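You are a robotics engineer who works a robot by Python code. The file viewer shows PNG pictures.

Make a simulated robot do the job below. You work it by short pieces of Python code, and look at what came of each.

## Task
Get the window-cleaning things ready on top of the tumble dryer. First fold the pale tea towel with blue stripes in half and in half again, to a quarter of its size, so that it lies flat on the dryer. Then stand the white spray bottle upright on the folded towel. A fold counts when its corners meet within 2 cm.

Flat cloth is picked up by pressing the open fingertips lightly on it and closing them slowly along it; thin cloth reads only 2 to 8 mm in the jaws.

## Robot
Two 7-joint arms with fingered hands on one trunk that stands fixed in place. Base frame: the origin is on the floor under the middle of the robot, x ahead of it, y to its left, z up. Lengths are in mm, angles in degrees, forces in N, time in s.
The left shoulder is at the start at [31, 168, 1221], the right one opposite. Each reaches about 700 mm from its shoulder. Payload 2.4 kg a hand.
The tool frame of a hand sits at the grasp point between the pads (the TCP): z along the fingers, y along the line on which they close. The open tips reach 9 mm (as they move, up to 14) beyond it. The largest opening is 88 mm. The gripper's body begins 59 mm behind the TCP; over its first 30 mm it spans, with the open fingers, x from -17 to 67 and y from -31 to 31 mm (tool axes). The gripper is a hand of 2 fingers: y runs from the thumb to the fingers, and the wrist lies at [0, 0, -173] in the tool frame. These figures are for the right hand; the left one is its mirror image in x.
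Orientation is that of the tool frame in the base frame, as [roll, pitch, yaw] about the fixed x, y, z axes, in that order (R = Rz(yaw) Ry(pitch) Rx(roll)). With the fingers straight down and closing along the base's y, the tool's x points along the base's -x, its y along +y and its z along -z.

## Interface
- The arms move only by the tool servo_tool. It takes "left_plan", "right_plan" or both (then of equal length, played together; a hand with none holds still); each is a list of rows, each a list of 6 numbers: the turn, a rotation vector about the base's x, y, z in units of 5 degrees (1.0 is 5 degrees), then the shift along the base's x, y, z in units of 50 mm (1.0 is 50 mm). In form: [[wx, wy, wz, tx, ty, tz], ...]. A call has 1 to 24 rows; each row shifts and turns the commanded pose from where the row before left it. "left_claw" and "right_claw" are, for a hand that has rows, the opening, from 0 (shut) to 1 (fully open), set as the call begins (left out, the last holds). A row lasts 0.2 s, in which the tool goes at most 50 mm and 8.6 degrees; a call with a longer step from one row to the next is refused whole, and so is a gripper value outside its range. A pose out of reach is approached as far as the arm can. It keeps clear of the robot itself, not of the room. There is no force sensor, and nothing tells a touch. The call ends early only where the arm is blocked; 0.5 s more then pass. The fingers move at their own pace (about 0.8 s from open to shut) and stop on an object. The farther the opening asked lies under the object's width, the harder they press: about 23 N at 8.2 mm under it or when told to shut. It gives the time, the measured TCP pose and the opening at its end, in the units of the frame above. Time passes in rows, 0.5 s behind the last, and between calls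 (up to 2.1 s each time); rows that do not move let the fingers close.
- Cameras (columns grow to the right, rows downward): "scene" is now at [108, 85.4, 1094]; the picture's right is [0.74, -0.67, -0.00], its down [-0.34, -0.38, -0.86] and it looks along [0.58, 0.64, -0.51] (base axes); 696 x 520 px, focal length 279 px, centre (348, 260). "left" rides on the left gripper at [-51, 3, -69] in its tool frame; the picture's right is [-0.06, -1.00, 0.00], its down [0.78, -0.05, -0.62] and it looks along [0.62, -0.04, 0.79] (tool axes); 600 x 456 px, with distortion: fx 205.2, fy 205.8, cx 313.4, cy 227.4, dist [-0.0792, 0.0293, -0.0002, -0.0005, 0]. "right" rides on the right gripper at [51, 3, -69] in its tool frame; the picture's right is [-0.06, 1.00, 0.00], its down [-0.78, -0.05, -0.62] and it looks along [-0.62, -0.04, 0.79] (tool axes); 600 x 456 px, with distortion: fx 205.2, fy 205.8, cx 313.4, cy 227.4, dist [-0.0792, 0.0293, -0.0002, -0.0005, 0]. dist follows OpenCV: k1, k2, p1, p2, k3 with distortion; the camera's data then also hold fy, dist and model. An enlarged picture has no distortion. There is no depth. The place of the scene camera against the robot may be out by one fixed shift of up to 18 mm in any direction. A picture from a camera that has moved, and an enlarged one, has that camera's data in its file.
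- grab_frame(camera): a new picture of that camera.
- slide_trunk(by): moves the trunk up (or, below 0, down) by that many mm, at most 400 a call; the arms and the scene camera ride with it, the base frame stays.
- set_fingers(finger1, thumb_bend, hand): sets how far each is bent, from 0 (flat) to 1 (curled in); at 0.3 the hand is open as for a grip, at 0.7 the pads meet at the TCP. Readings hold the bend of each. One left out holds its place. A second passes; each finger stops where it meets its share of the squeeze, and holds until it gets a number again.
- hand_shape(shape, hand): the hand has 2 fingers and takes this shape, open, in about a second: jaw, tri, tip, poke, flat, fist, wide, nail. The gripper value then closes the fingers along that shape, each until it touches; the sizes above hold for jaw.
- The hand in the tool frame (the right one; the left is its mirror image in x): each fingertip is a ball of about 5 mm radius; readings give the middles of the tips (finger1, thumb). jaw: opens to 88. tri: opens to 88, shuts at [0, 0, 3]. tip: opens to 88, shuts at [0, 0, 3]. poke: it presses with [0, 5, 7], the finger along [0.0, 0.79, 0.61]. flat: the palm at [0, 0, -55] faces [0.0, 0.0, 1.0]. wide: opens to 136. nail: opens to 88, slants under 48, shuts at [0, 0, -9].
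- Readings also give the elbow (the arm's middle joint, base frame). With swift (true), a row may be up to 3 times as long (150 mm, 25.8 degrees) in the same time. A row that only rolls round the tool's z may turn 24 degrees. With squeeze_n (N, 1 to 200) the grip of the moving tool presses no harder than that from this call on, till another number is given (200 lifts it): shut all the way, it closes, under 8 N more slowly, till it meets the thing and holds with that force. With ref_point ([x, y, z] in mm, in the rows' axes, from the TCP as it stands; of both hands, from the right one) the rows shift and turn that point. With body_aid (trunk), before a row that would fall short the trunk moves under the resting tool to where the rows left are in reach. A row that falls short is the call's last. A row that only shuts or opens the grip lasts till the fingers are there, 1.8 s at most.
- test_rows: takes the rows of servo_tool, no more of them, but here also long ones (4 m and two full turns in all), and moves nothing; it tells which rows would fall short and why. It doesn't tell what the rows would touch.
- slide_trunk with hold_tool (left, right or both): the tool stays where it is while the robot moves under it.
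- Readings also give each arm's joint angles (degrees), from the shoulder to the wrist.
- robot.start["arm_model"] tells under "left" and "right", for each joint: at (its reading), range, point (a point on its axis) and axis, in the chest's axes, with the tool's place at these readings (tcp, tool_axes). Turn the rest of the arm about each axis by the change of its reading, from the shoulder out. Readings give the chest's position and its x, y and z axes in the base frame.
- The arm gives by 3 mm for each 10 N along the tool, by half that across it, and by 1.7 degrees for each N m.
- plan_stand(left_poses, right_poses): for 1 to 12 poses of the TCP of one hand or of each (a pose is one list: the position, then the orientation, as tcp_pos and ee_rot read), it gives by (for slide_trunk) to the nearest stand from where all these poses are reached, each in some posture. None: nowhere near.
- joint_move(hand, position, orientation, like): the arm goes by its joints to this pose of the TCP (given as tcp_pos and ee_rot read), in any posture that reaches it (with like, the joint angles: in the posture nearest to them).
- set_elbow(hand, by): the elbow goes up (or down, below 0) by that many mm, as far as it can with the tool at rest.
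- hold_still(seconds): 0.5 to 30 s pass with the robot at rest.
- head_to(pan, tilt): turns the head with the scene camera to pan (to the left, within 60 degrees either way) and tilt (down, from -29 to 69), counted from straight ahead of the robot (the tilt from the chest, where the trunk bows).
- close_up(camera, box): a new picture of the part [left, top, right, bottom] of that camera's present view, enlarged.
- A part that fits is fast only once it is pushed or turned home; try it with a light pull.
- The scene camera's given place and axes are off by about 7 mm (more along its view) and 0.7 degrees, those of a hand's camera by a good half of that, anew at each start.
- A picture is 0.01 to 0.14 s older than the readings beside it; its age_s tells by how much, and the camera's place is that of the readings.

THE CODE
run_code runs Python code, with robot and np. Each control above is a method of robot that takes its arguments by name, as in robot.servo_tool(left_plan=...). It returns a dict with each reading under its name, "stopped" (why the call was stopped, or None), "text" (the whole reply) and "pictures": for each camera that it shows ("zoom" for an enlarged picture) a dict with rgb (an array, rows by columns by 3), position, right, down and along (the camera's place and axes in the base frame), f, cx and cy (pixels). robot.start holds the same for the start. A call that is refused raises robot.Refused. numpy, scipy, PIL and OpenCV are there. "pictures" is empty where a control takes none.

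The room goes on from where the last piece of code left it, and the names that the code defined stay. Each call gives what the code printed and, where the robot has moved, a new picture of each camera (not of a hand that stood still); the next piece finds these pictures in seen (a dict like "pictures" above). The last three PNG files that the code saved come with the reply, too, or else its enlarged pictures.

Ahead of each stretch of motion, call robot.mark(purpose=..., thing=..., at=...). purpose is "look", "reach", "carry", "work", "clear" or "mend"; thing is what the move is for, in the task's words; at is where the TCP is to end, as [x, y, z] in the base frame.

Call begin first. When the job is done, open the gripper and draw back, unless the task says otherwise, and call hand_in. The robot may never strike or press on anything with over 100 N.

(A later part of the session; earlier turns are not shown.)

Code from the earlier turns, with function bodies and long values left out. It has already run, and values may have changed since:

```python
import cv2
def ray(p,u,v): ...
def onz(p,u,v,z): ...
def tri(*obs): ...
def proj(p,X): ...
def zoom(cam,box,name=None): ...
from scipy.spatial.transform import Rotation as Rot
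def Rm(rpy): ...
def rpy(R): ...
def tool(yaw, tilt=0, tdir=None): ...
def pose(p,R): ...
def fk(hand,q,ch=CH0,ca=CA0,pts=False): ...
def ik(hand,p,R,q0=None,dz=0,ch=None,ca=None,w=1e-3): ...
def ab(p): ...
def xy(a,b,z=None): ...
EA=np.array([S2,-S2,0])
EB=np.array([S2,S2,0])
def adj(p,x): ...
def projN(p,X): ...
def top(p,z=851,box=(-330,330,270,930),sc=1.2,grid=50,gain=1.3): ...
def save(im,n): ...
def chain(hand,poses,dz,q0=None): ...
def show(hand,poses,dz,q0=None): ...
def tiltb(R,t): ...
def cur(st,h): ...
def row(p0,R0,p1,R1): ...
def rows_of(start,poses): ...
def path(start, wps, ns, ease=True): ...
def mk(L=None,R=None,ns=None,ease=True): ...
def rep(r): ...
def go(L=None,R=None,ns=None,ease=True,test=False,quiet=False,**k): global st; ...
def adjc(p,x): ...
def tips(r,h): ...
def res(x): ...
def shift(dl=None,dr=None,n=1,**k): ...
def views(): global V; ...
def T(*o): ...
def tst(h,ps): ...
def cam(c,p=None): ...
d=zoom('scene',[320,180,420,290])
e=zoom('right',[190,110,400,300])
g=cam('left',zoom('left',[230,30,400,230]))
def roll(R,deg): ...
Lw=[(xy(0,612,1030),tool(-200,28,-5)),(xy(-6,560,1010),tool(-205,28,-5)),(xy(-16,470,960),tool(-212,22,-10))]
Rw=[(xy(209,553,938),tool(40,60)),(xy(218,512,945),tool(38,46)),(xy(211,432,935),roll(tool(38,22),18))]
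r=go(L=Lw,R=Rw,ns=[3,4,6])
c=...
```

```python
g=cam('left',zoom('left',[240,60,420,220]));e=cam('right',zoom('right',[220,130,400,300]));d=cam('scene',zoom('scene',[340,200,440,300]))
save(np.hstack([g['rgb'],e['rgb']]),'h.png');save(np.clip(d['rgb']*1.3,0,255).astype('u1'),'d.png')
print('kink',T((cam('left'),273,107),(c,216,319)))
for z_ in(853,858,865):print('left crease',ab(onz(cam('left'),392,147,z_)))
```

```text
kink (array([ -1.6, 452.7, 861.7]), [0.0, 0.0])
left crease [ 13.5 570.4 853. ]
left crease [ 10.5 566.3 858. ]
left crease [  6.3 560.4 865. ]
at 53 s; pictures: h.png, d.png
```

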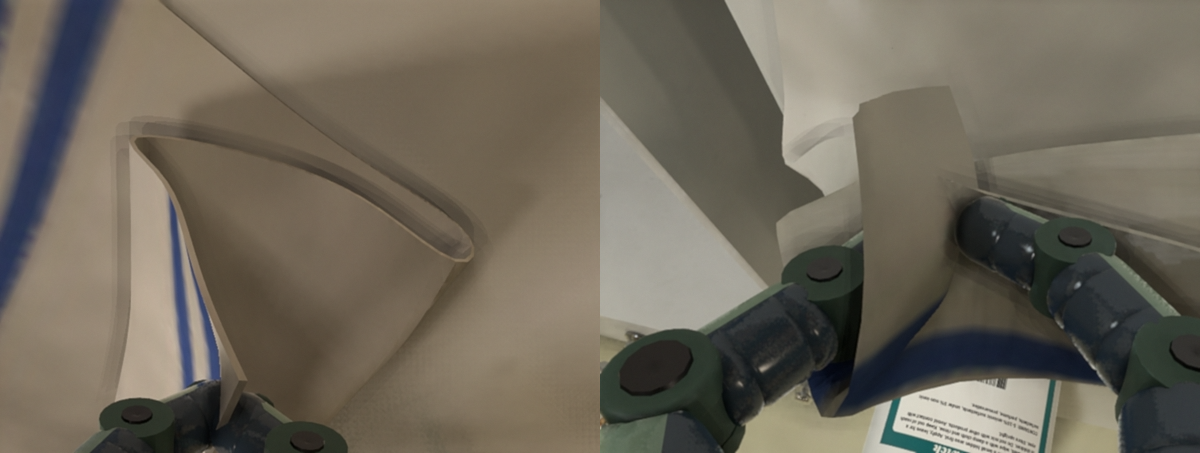

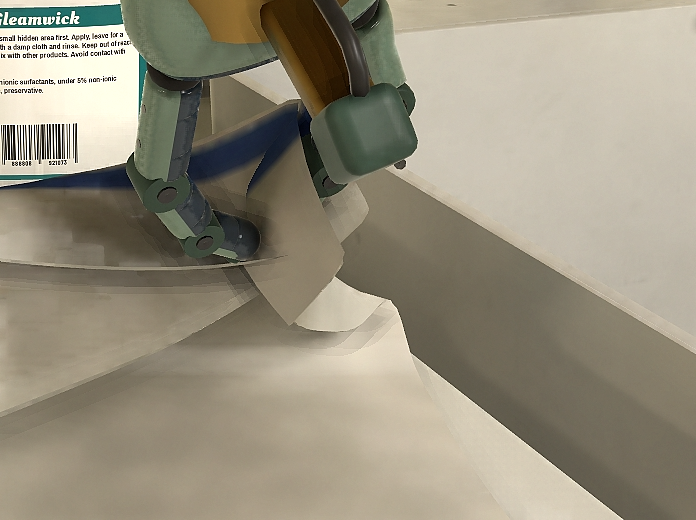

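```python
Lw=[(xy(-30,385,905),tool(-225,12,-30)),(xy(-35,363,874),tool(-235,8,-45))]
Rw=[(xy(201,365,905),roll(tool(35,12),28)),(xy(196,343,884),roll(tool(34,8),32))]
robot.mark(purpose='work',thing='tea towel, first fold',at=list(Lw[-1][0]))
r=go(L=Lw,R=Rw,ns=[5,4])
def look(box=(-120,330,270,640)):
    global c
    c=cam('scene',zoom('scene',[100,200,490,440]));save(np.clip(c['rgb']*1.3,0,255).astype('u1'),'d.png')
    save(top(c,z=854,box=box,sc=2.2),'t.png')
if r: look()
```

```text
left ab [-31.5 359.8 874.9] d [ 3.5 -3.2  0.9] drot [-0.4 -0.3 -0.3] w 0.0 tips [[-0.1, 6.5, 4.8], [0.4, 0.7, 0.6]] elb [-296.  317. 1108.] q [ -46.   76.   24.  137.   65.  -71. -105.]
right ab [192.2 341.  884.4] d [-3.8 -2.   0.4] drot [0.8 0.6 0.5] w 6.6 tips [[-0.8, 12.3, 4.6], [0.2, -2.2, -0.3]] elb [ 270.  143. 1105.] q [  83.  -11. -107.   82.   54.  -95.  -28.]
t 55.8 stopped None chest [20.0, 2.9, 1161.1]
at 56 s; pictures: scene, right, left, d.png, t.png
```

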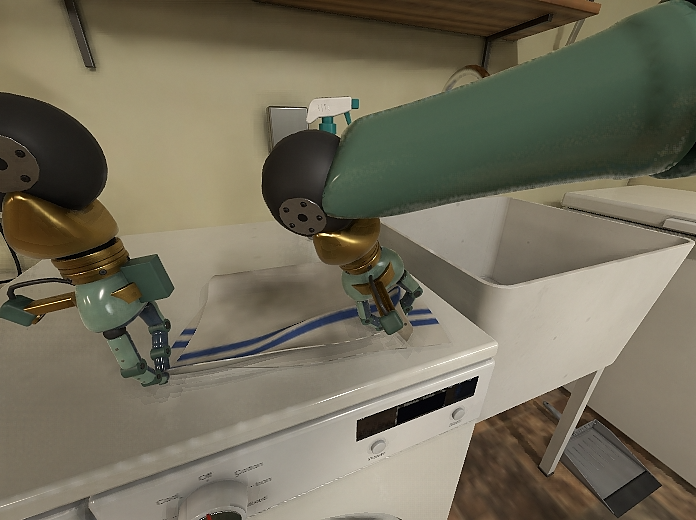

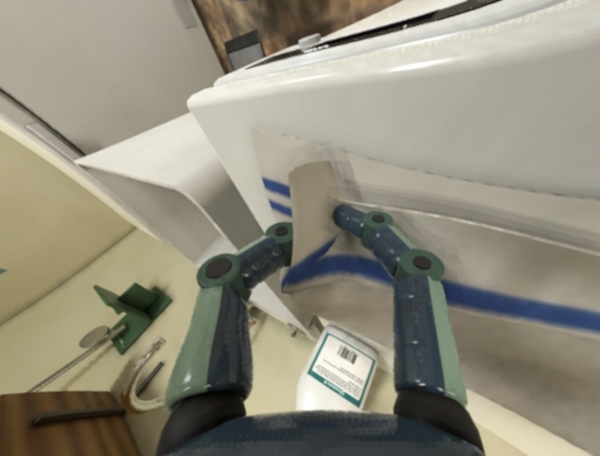

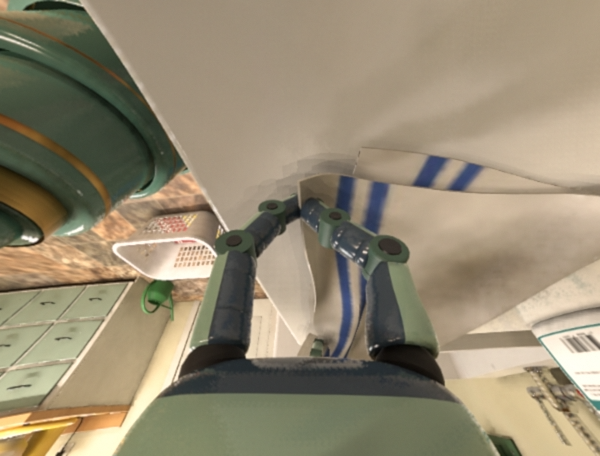

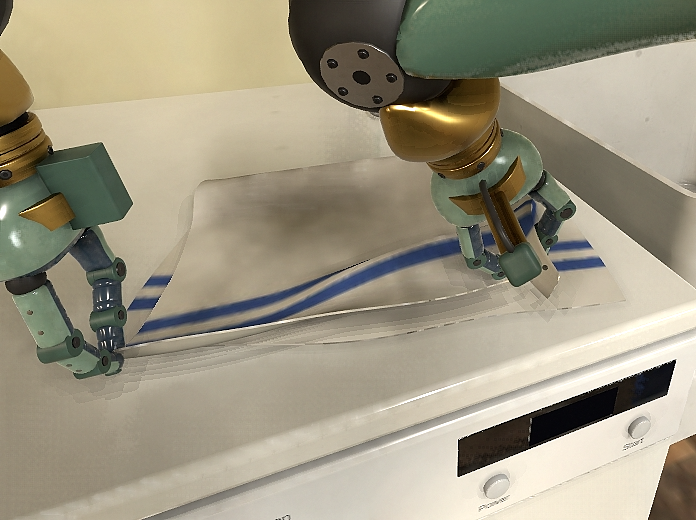

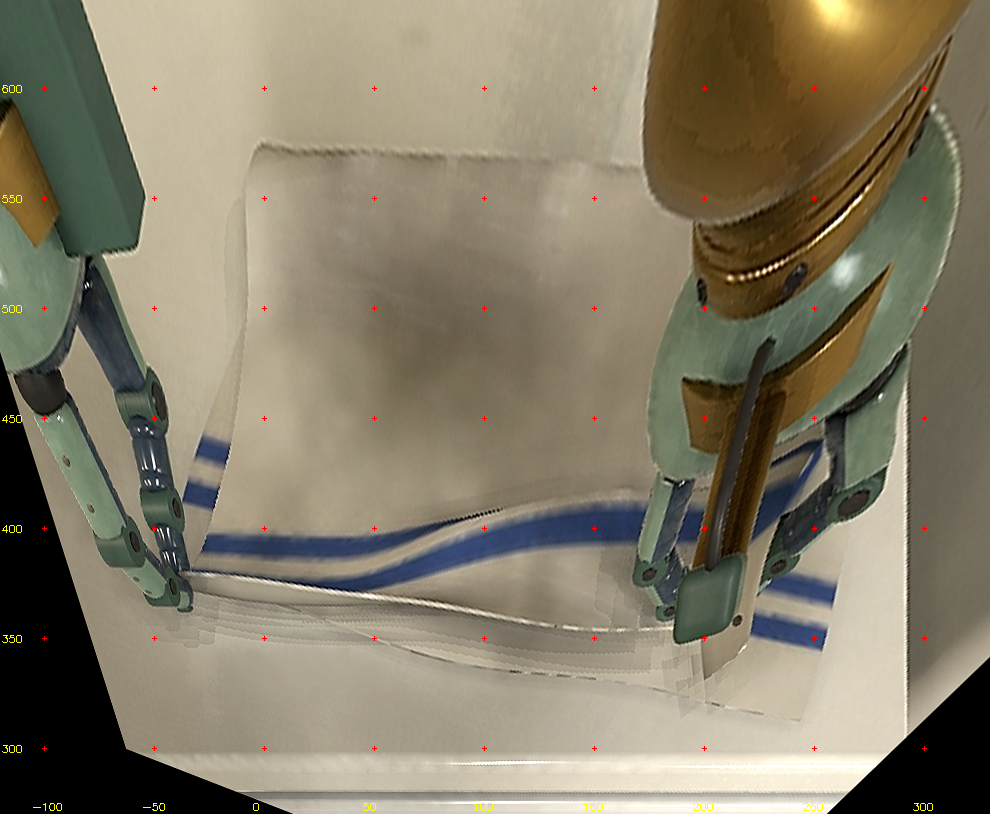

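```python
g=cam('left',zoom('left',[280,120,600,300]));d=cam('scene',zoom('scene',[130,255,260,400]));e=cam('right',zoom('right',[230,110,420,330]))
save(np.hstack([g['rgb'],e['rgb']]),'h.png');save(np.clip(d['rgb']*1.3,0,255).astype('u1'),'d.png')
```

```text
at 56 s; pictures: h.png, d.png
```

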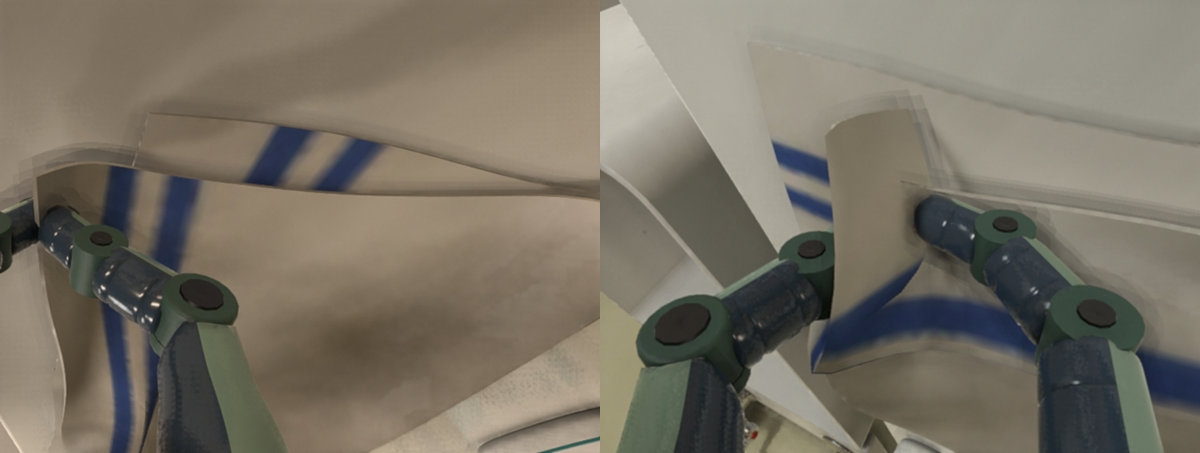

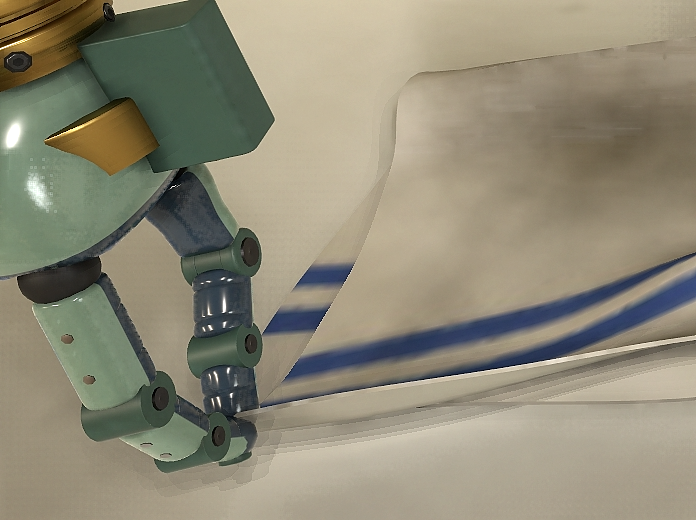

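```python
print('lower corner',ab(onz(g,151,114,852)),'lower stripes',T((g,295,127),(d,272,322)),T((g,372,142),(d,306,275)))
print('top inner stripe',T((g,186,179),(d,291,369)),'top outer',ab(onz(g,123,168,858)),'top corner',ab(onz(g,37,177,872)))
print('R lower corner',ab(onz(e,148,42,852)), ab(onz(c,626,300,852)))
save(np.clip(cv2.resize(seen['left']['rgb'][130:300,450:600],None,fx=4,fy=4,interpolation=cv2.INTER_CUBIC)*1.1,0,255).astype('u1'),'e.png')
for z_ in (860,870,880,890):
    X=onz(d,412,75,z_);print(ab(X),proj(cam('left'),X))
```

```text
lower corner [-48.5 384.2 852. ] lower stripes (array([-37.8, 423.5, 848.3]), [0.5, 0.5]) (array([-31.1, 445.5, 848.3]), [0.0, 0.0])
top inner stripe (array([-28. , 395.3, 852.1]), [0.1, 0.1]) top outer [-38.1 376.7 858. ] top corner [-47.6 356.5 872. ]
R lower corner [241.9 316.7 852. ] [245.9 314.2 852. ]
[ -2.1 560.  860. ] [742.  195.8]
[  0.6 538.7 870. ] [688.1 219.8]
[  3.4 517.5 880. ] [642.1 242.8]
[  6.1 496.2 890. ] [601.7 265.9]
at 56 s; pictures: e.png
```

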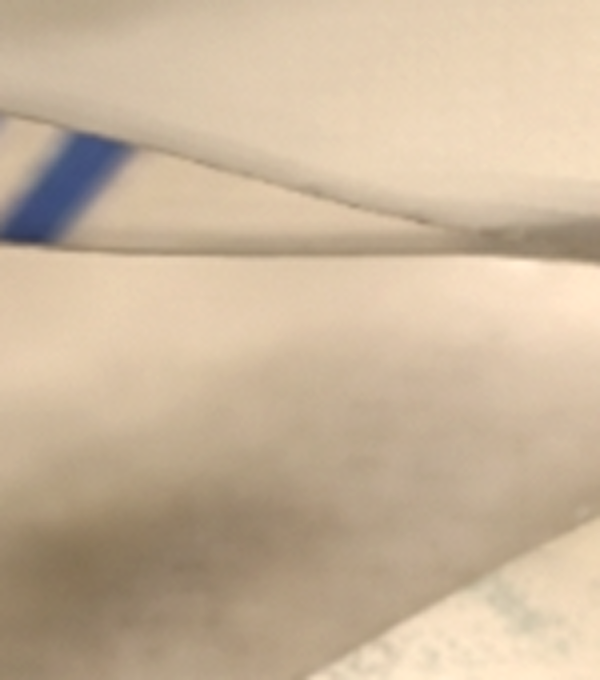

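```python
Lw=[(xy(-37,372,866),tool(-238,16,30)),(xy(-33,398,863),tool(-240,28,32))]
Rw=[(xy(195,345,882),roll(tool(34,8),32)),(xy(196,352,880),roll(tool(34,8),32))]
robot.mark(purpose='work',thing='tea towel, first fold',at=list(Lw[-1][0]))
r=go(L=Lw,R=Rw,ns=[3,4])
if r:
    look();g=cam('left',zoom('left',[280,120,600,300]));e=cam('right',zoom('right',[230,110,420,330]));save(np.hstack([g['rgb'],e['rgb']]),'h.png')
```

```text
left ab [-28.8 395.5 865.8] d [ 4.2 -2.5  2.8] drot [-0.5 -0.3 -0.6] w 0.0 tips [[-0.1, 6.5, 4.8], [0.4, 0.7, 0.6]] elb [-253.  362. 1158.] q [-48.  96.   6. 142.  22. -67. -71.]
right ab [191.7 351.9 879.3] d [-4.3 -0.1 -0.7] drot [0.9 0.5 0.5] w 6.7 tips [[-0.1, 12.6, 4.3], [0.2, -2.2, -0.3]] elb [ 261.  145. 1101.] q [  82.  -13. -107.   78.   54.  -93.  -29.]
t 57.6 stopped None chest [20.0, 2.1, 1161.4]
at 58 s; pictures: scene, right, left, d.png, t.png, h.png
```

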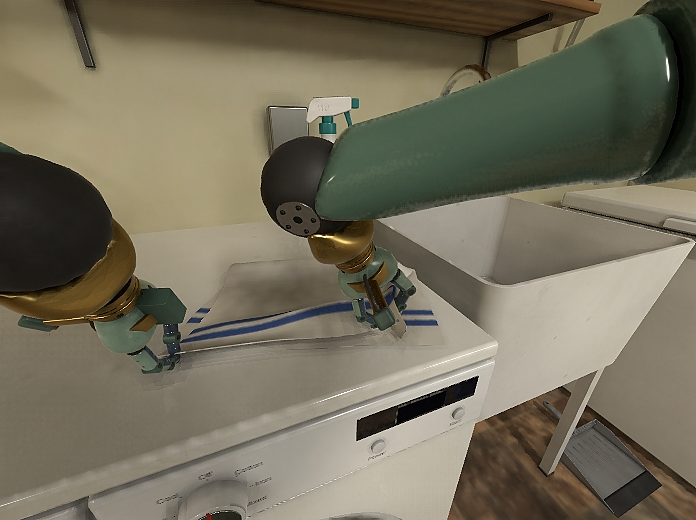

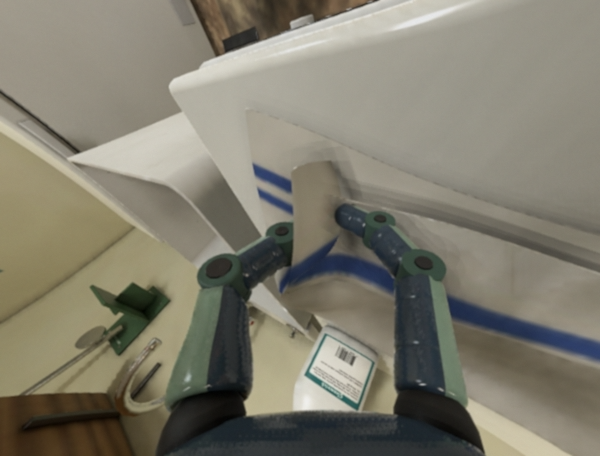

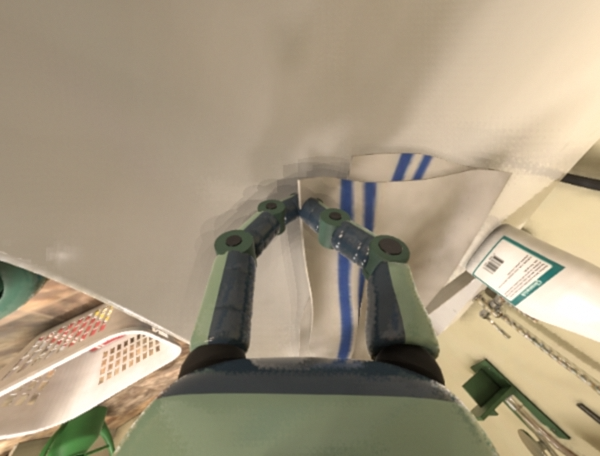

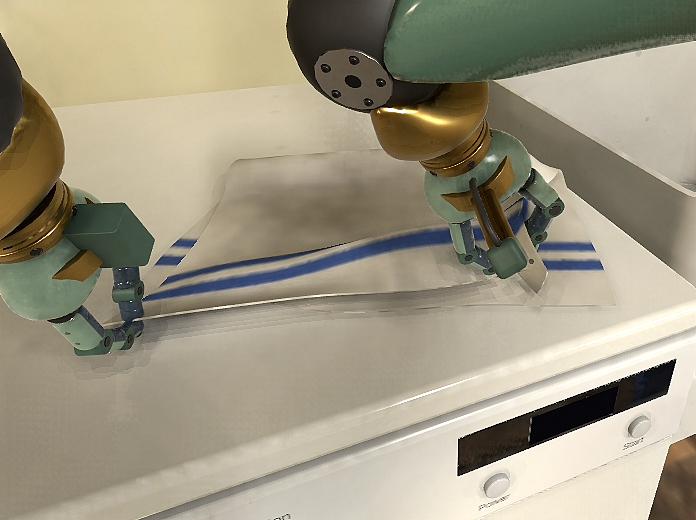

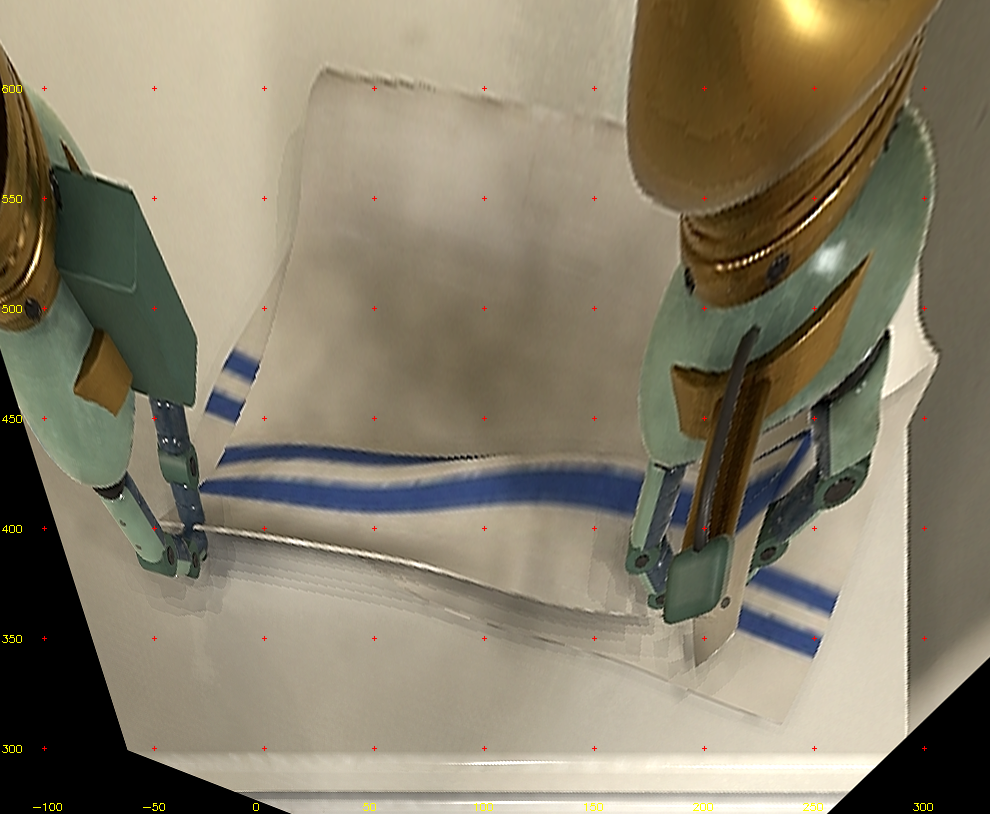

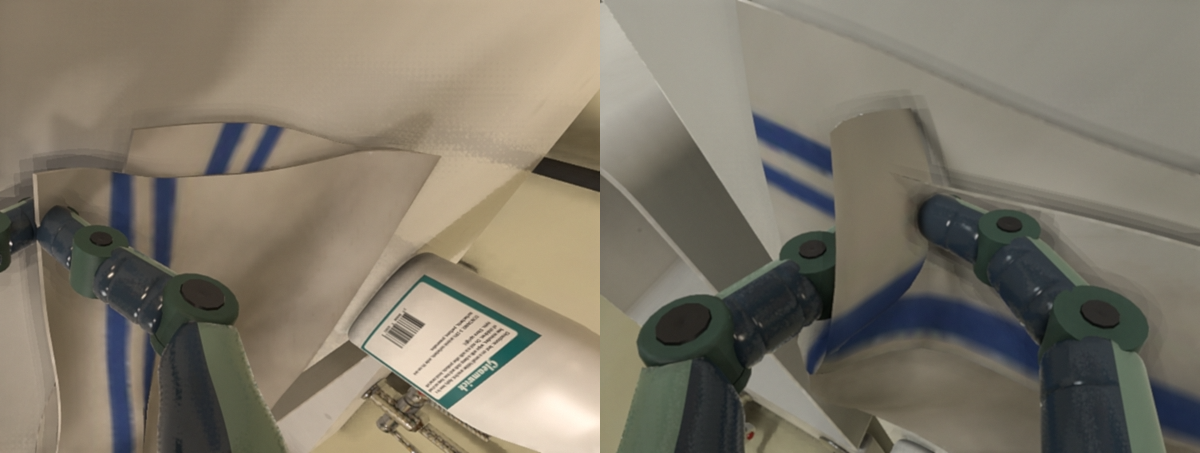

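```python
Lw=[(xy(-35,462,985),tool(-222,28,-5)),(xy(-48,435,1170),tool(-205,33,-22)),(xy(-58,335,1292),tool(-200,36,-25))]
Rw=[(xy(187,432,955),roll(tool(40,22),10)),(xy(174,420,1110),tool(45,22)),(xy(162,325,1222),tool(45,15))]
robot.mark(purpose='mend',thing='tea towel, lay the first fold again',at=list(Lw[-1][0]))
r=go(L=Lw,R=Rw,ns=[6,7,7])
for a_,b_,t_ in((160,545,55),(160,555,58),(165,560,62)):
    print(a_,b_,t_,tst('right',[(xy(160,425,1105),tool(45,24)),(xy(160,480,1050),tool(45,40)),(xy(a_,b_,960),tool(45,t_))]))
```

```text
left ab [ -54.7  332.8 1291.9] d [ 3.3 -2.2 -0.1] drot [-0.2  0.2 -0.5] w 0.0 tips [[-0.1, 7.3, 6.5], [0.4, 0.7, 0.6]] elb [-273.  342. 1216.] q [ -11.   97.   92.  118.  130. -114.  -57.]
right ab [ 159.9  324.3 1223.3] d [-2.1 -0.7  1.3] drot [0.3 0.2 0.1] w 5.6 tips [[0.2, 9.4, 3.9], [0.0, -1.7, 0.0]] elb [ 300.   99. 1280.] q [ 118.    0.  -69.   80.  102. -102.  -49.]
t 62.0 stopped None chest [19.9, 1.9, 1161.4]
160 545 55 every row is in reach
160 555 58 every row is in reach
165 560 62 every row is in reach
at 62 s; pictures: scene, right, left
```

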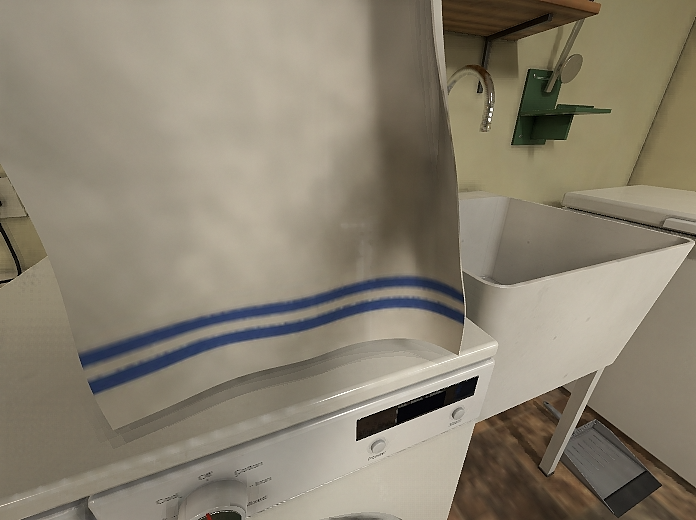

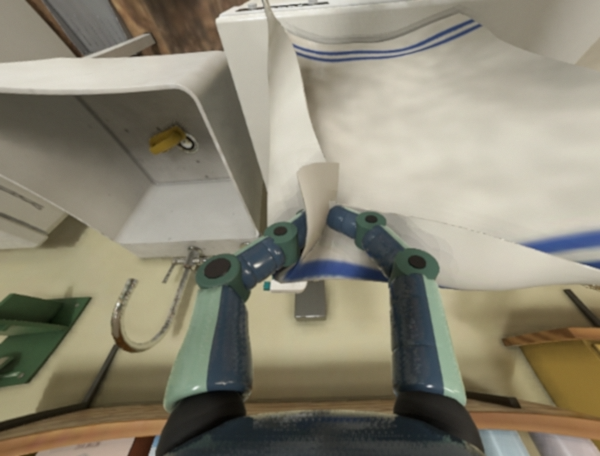

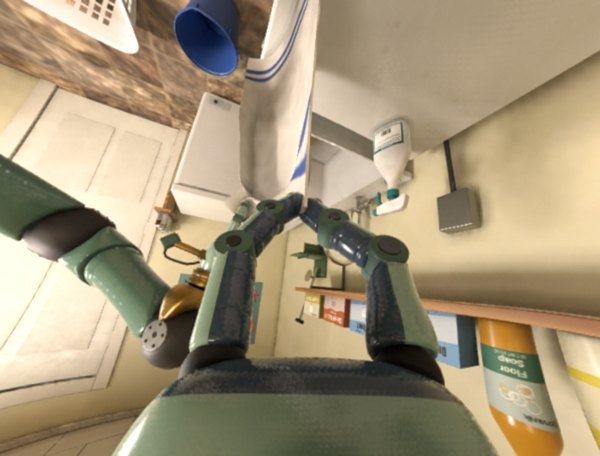

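```python
a=cam('right',zoom('right',[240,0,500,100]));b=cam('left',zoom('left',[200,0,360,130]));c=cam('scene',zoom('scene',[60,240,500,450]))
save(np.hstack([a['rgb'],b['rgb']]),'h.png');save(np.clip(c['rgb']*1.4,0,255).astype('u1'),'d.png')
```

```text
at 65 s; pictures: h.png, d.png
```

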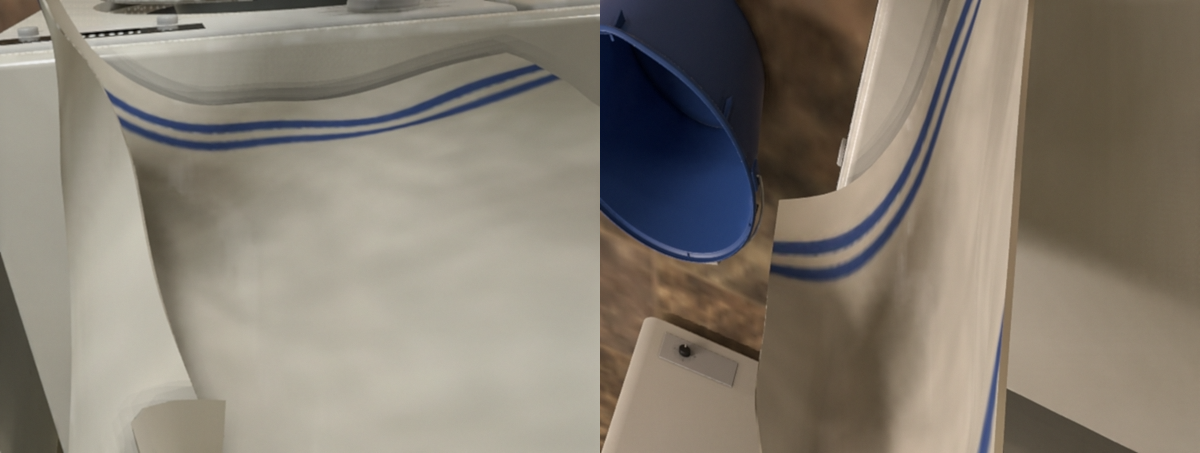

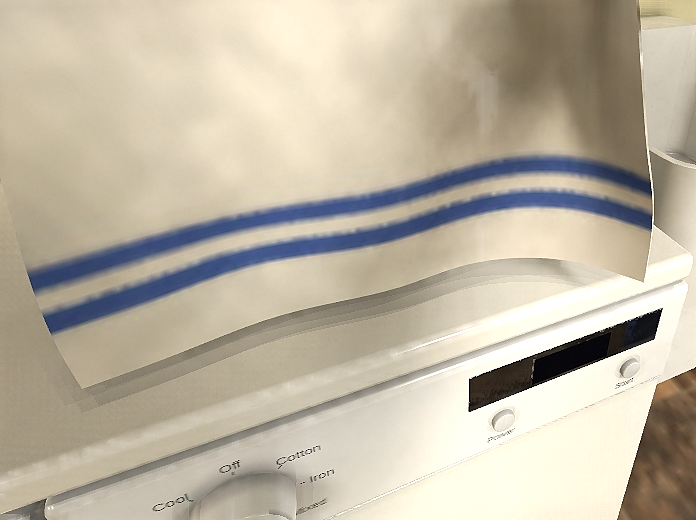

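```python
print('LL',T((c,82,390),(a,504,53)),'LR',T((c,643,282),(b,178,199)))
```

```text
LL (array([-52.9, 311.4, 872. ]), [1.0, 1.0]) LR (array([216.4, 265.7, 881.5]), [0.4, 0.4])
at 65 s; pictures: none, as the robot has not moved
```

```python
Lw=[(xy(-59,348,1273),tool(-200,36,-25)),(xy(-60,388,1243),tool(-200,35,-22)),(xy(-61,448,1180),tool(-200,33,-20)),(xy(-61,497,1128),tool(-200,32,-14)),(xy(-60,572,1040),tool(-205,30,0))]
Rw=[(xy(161,338,1201),tool(45,15)),(xy(160,378,1170),tool(45,19)),(xy(160,438,1107),tool(45,30)),(xy(160,487,1051),tool(45,43)),(xy(158,559,957),tool(45,62))]
robot.mark(purpose='work',thing='tea towel, first fold',at=list(Lw[-1][0]))
r=go(L=Lw,R=Rw,ns=[3,3,4,3,6])
if r:
    c=cam('scene',zoom('scene',[60,130,470,440]));save(np.clip(c['rgb']*1.3,0,255).astype('u1'),'d.png')
    save(top(c,box=(-140,320,280,660),sc=2.2),'t.png')
```

```text
left ab [ -59.2  567.  1039.9] d [ 0.8 -5.  -0.1] drot [-0.2 -0.  -0.4] w 0.0 tips [[0.0, 8.2, 5.7], [0.4, 0.7, 0.6]] elb [-289.  330. 1128.] q [ -37.   78.   55.  105.   82.  -76. -110.]
right ab [156.8 557.1 958.9] d [-1.2 -1.9  1.9] drot [0.3 0.3 0.5] w 5.7 tips [[-0.6, 10.8, 3.5], [0.0, -1.7, 0.0]] elb [ 212.  161. 1084.] q [ 75. -23. -90.  40.  34. -26. -45.]
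t 69.0 stopped None chest [20.2, 2.8, 1161.8]
at 69 s; pictures: scene, right, left, d.png, t.png
```

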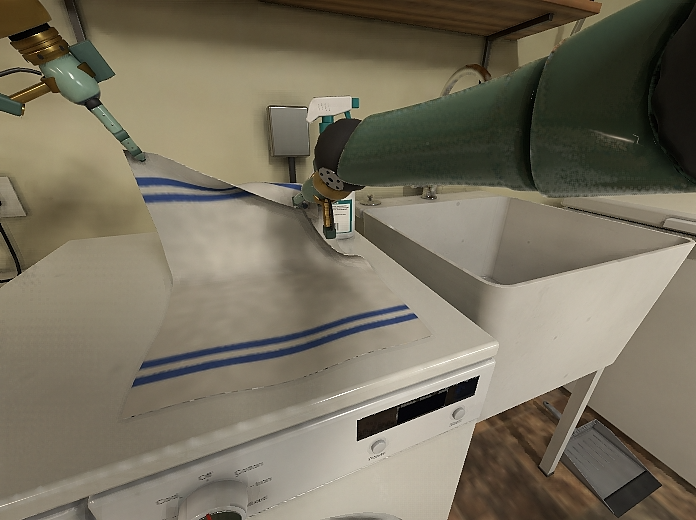

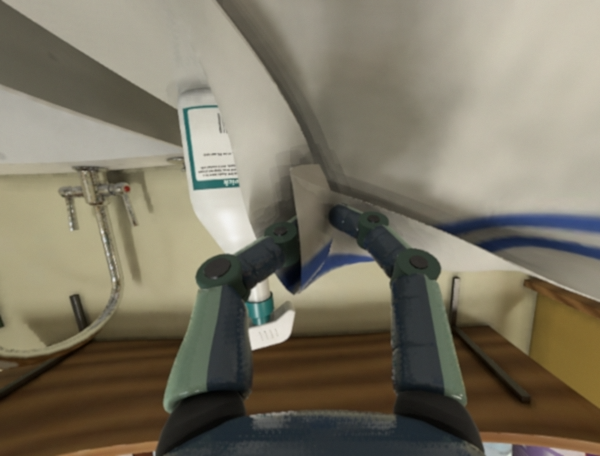

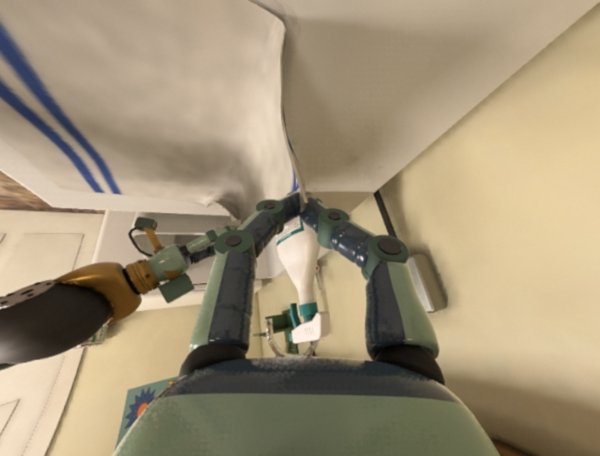

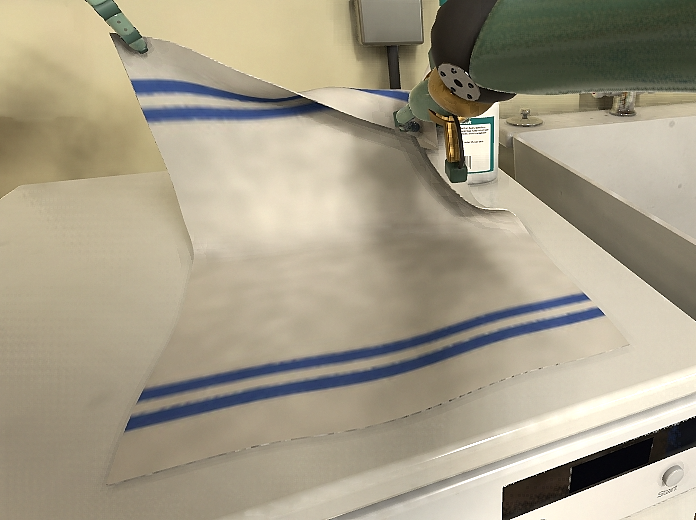

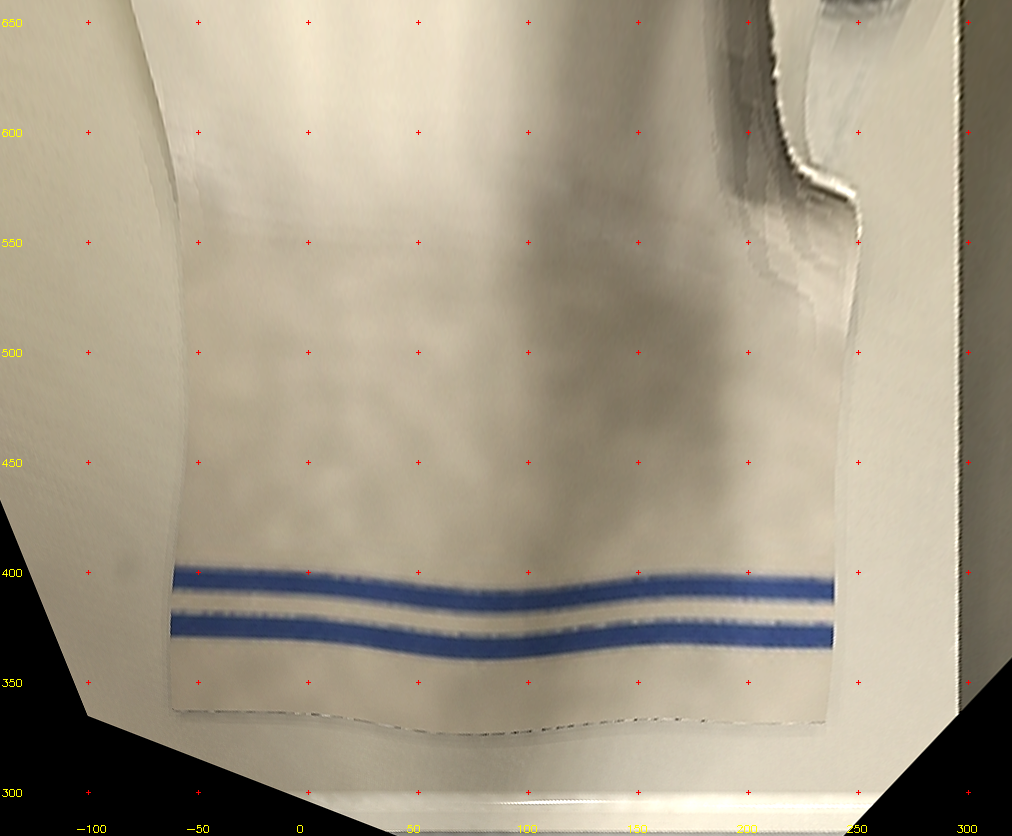

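```python
Lw=[(xy(-57,535,992),tool(-210,26,-5)),(xy(-54,465,922),tool(-218,18,-20)),(xy(-52,415,884),tool(-224,10,-30)),(xy(-51,388,872),tool(-225,6,-30))]
Rw=[(xy(168,524,936),tool(45,47)),(xy(178,458,906),roll(tool(45,28),12)),(xy(184,410,892),roll(tool(45,15),26)),(xy(185,385,889),roll(tool(45,10),30))]
robot.mark(purpose='work',thing='tea towel, first fold',at=list(Lw[-1][0]))
r=go(L=Lw,R=Rw,ns=[3,5,4,3])
def look(box=(-140,320,280,640)):
    global c
    c=cam('scene',zoom('scene',[70,200,470,450]));save(np.clip(c['rgb']*1.3,0,255).astype('u1'),'d.png')
    save(top(c,z=854,box=box,sc=2.2),'t.png')
if r:
    look();g=cam('left',zoom('left',[230,100,600,330]));e=cam('right',zoom('right',[180,60,460,330]));save(np.hstack([g['rgb'],e['rgb']]),'h.png')
```

```text
left ab [-46.9 386.3 873.3] d [ 4.1 -1.7  1.3] drot [-0.5 -0.4 -0.4] w 0.0 tips [[-0.3, 6.8, 5.6], [0.5, 0.0, 1.4]] elb [-300.  311. 1100.] q [ -48.   75.   28.  132.   66.  -73. -100.]
right ab [180.6 384.4 888.9] d [-4.4 -0.6 -0.1] drot [0.9 0.9 0.4] w 6.9 tips [[1.3, 13.4, 4.1], [-0.4, -2.5, 0.2]] elb [ 240.  153. 1106.] q [  83.  -17. -105.   69.   56.  -88.  -46.]
t 72.6 stopped None chest [20.0, 2.3, 1161.5]
at 73 s; pictures: scene, right, left, d.png, t.png, h.png
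```

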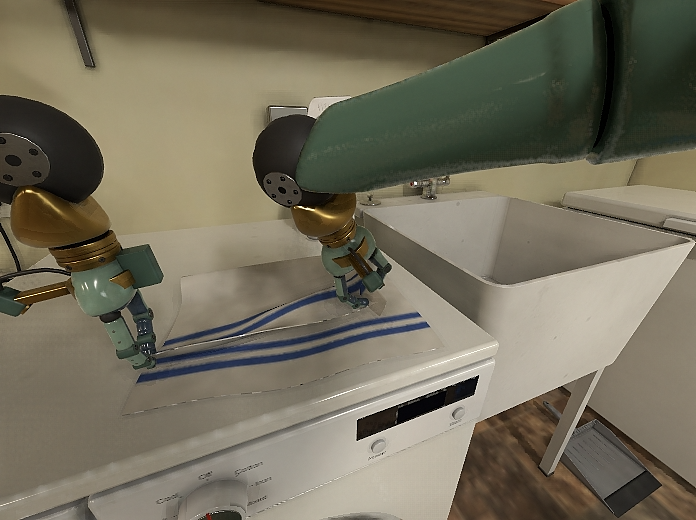

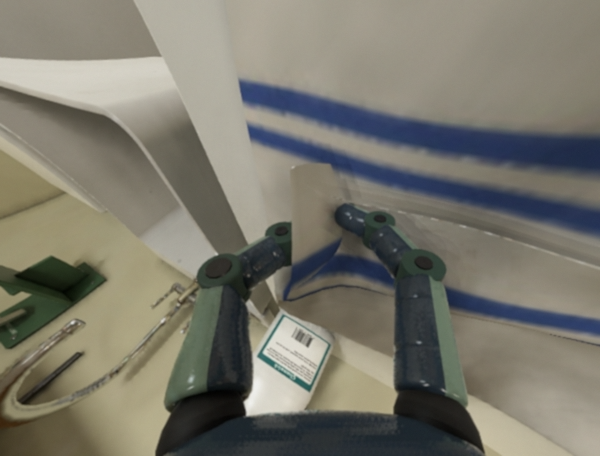

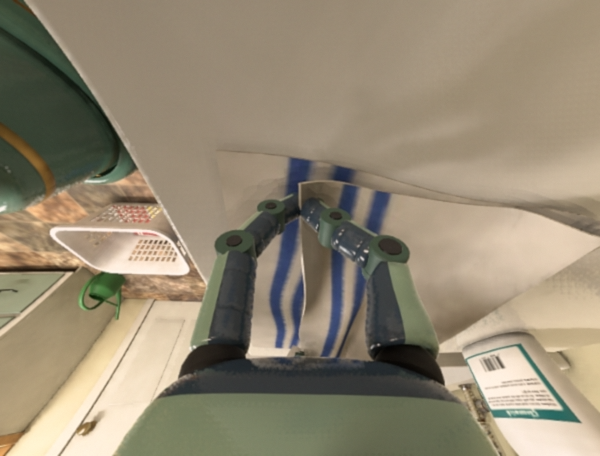

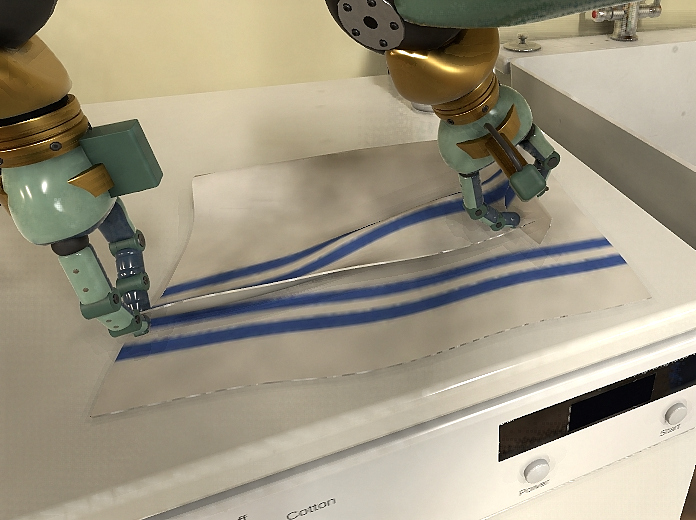

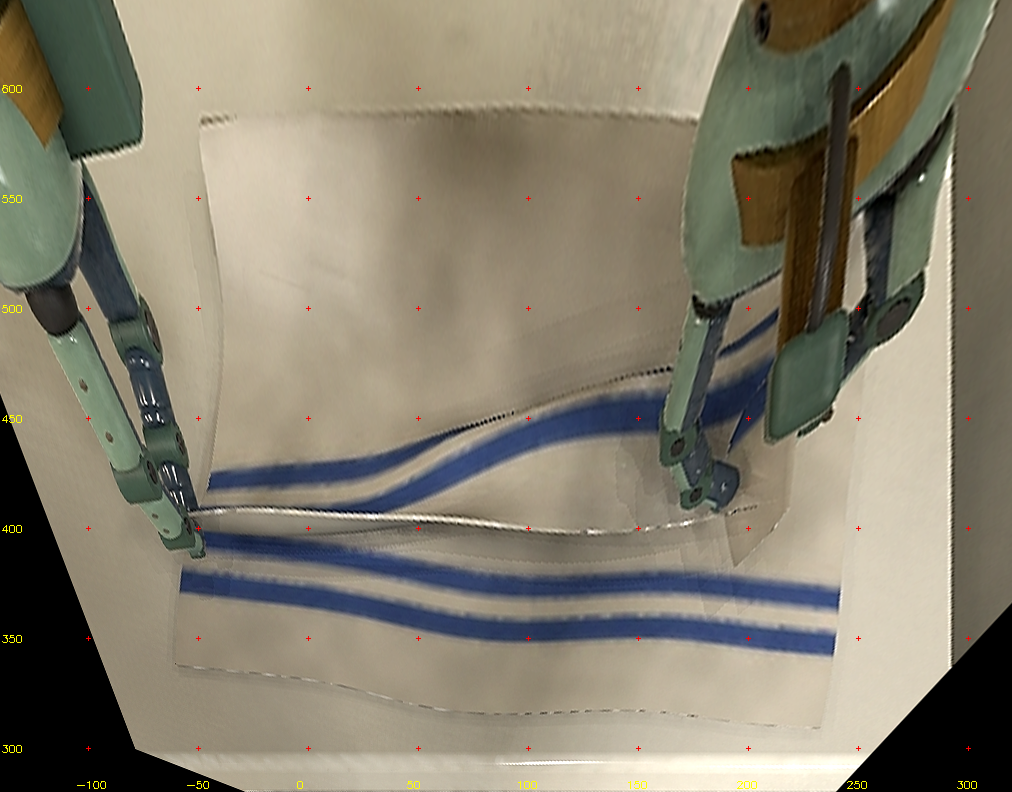

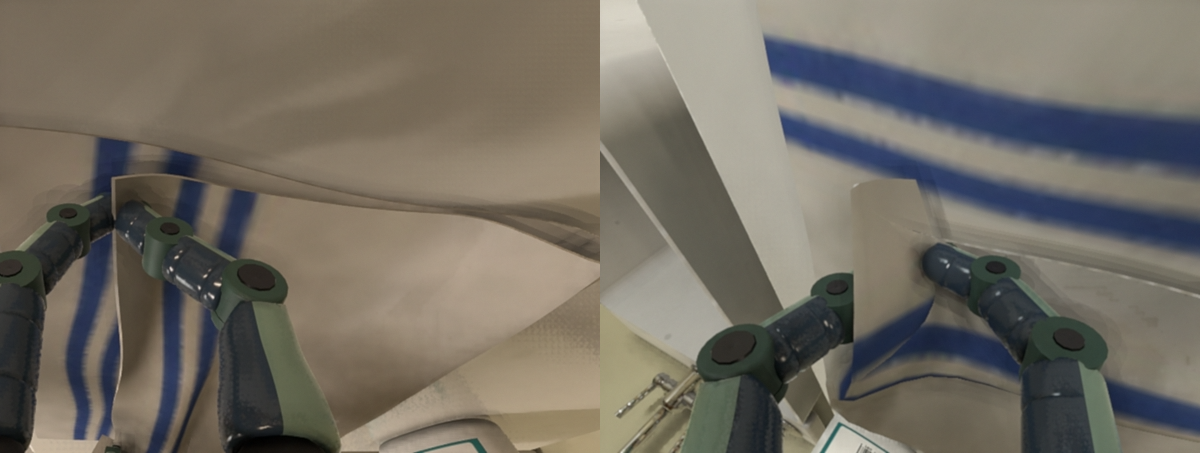

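```python
Lw=[(xy(-52,366,872),tool(-228,4,-45))]
Rw=[(xy(184,350,892),roll(tool(42,4),32))]
robot.mark(purpose='work',thing='tea towel, first fold',at=list(Lw[-1][0]))
r=go(L=Lw,R=Rw,ns=[5])
def hv():
    global g,e
    g=cam('left',zoom('left',[230,100,600,330]));e=cam('right',zoom('right',[180,60,460,330]));save(np.hstack([g['rgb'],e['rgb']]),'h.png')
if r: look();hv()
```

```text
left ab [-48.6 364.4 872.3] d [ 3.4 -1.6  0.3] drot [-0.4 -0.2 -0.1] w 0.0 tips [[-0.3, 6.8, 5.6], [0.5, 0.0, 1.4]] elb [-302.  308. 1098.] q [ -44.   73.   24.  136.   64.  -76. -100.]
right ab [179.5 349.2 892.7] d [-4.5 -0.8  0.7] drot [0.5 0.9 0.3] w 7.1 tips [[-0.3, 14.7, 4.3], [-0.4, -2.5, 0.2]] elb [ 253.  148. 1105.] q [  83.  -15. -105.   75.   59.  -97.  -39.]
t 74.6 stopped None chest [20.3, 2.2, 1161.8]
at 75 s; pictures: scene, right, left, d.png, t.png, h.png
```

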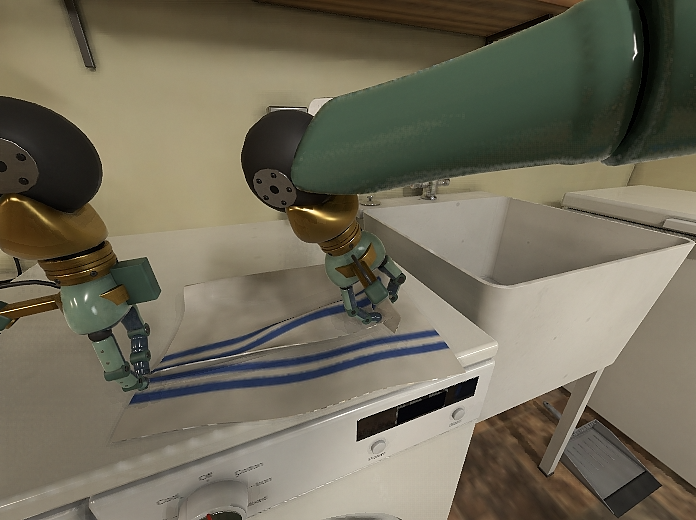

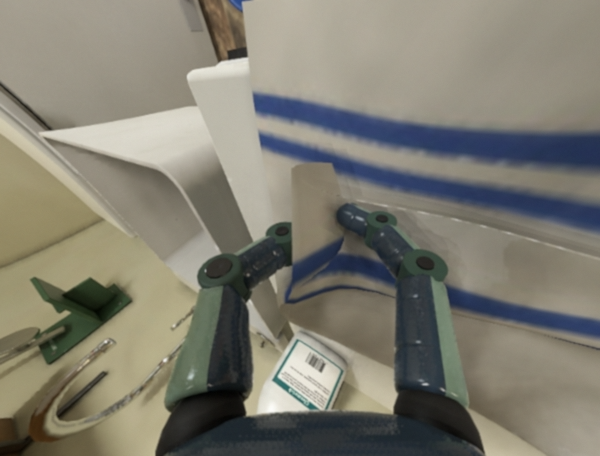

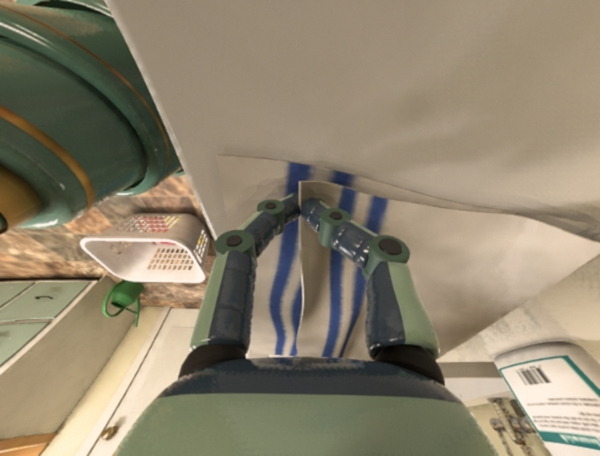

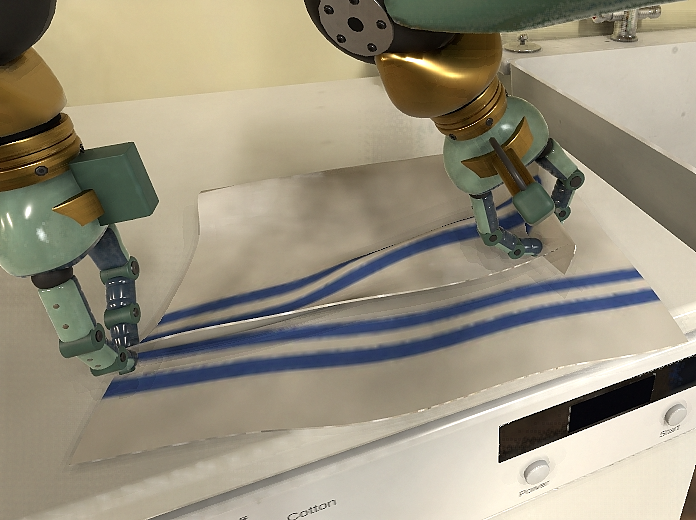

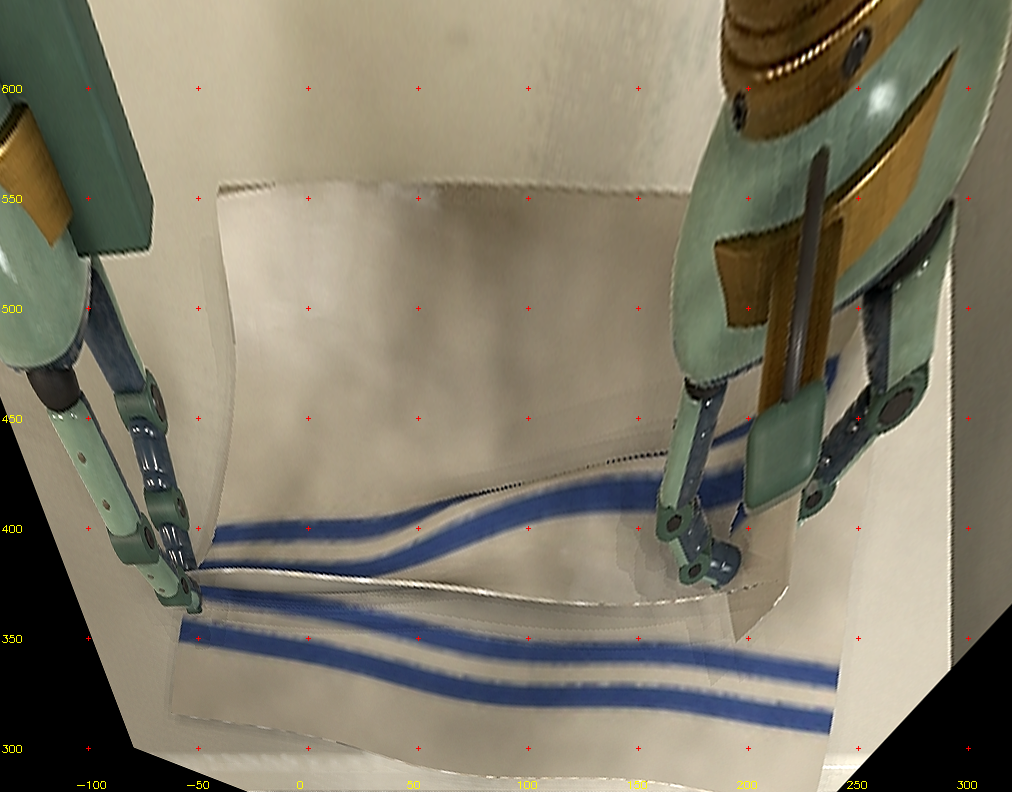

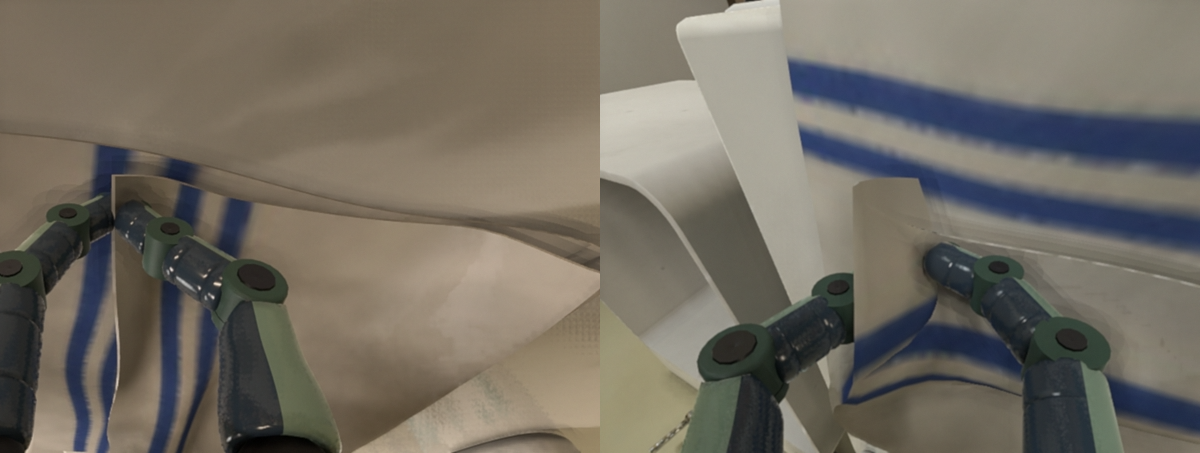

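```python
Lw=[(xy(-52,404,871),tool(-226,6,-30)),(xy(-53,448,918),tool(-222,14,-25))]
Rw=[(xy(183,404,886),roll(tool(45,12),28)),(xy(181,445,925),roll(tool(45,24),18))]
robot.mark(purpose='mend',thing='tea towel, bring the corners of the first fold together',at=list(Lw[-1][0]))
r=go(L=Lw,R=Rw,ns=[5,5])
if r: look();hv()
```

```text
left ab [-50.2 446.3 917.8] d [ 2.8 -1.7 -0.2] drot [-0.1  0.1 -0.5] w 0.0 tips [[-0.3, 6.8, 5.6], [0.5, 0.0, 1.4]] elb [-306.  298. 1087.] q [ -40.   69.   38.  124.   75.  -78. -113.]
right ab [179.7 443.8 924.7] d [-1.3 -1.2 -0.3] drot [0.2 0.9 0.2] w 5.8 tips [[-0.2, 12.4, 4.6], [-0.4, -2.5, 0.2]] elb [ 254.  153. 1116.] q [ 84. -15. -96.  64.  55. -73. -53.]
t 77.1 stopped None chest [20.6, 2.3, 1161.7]
at 77 s; pictures: scene, right, left, d.png, t.png, h.png
```

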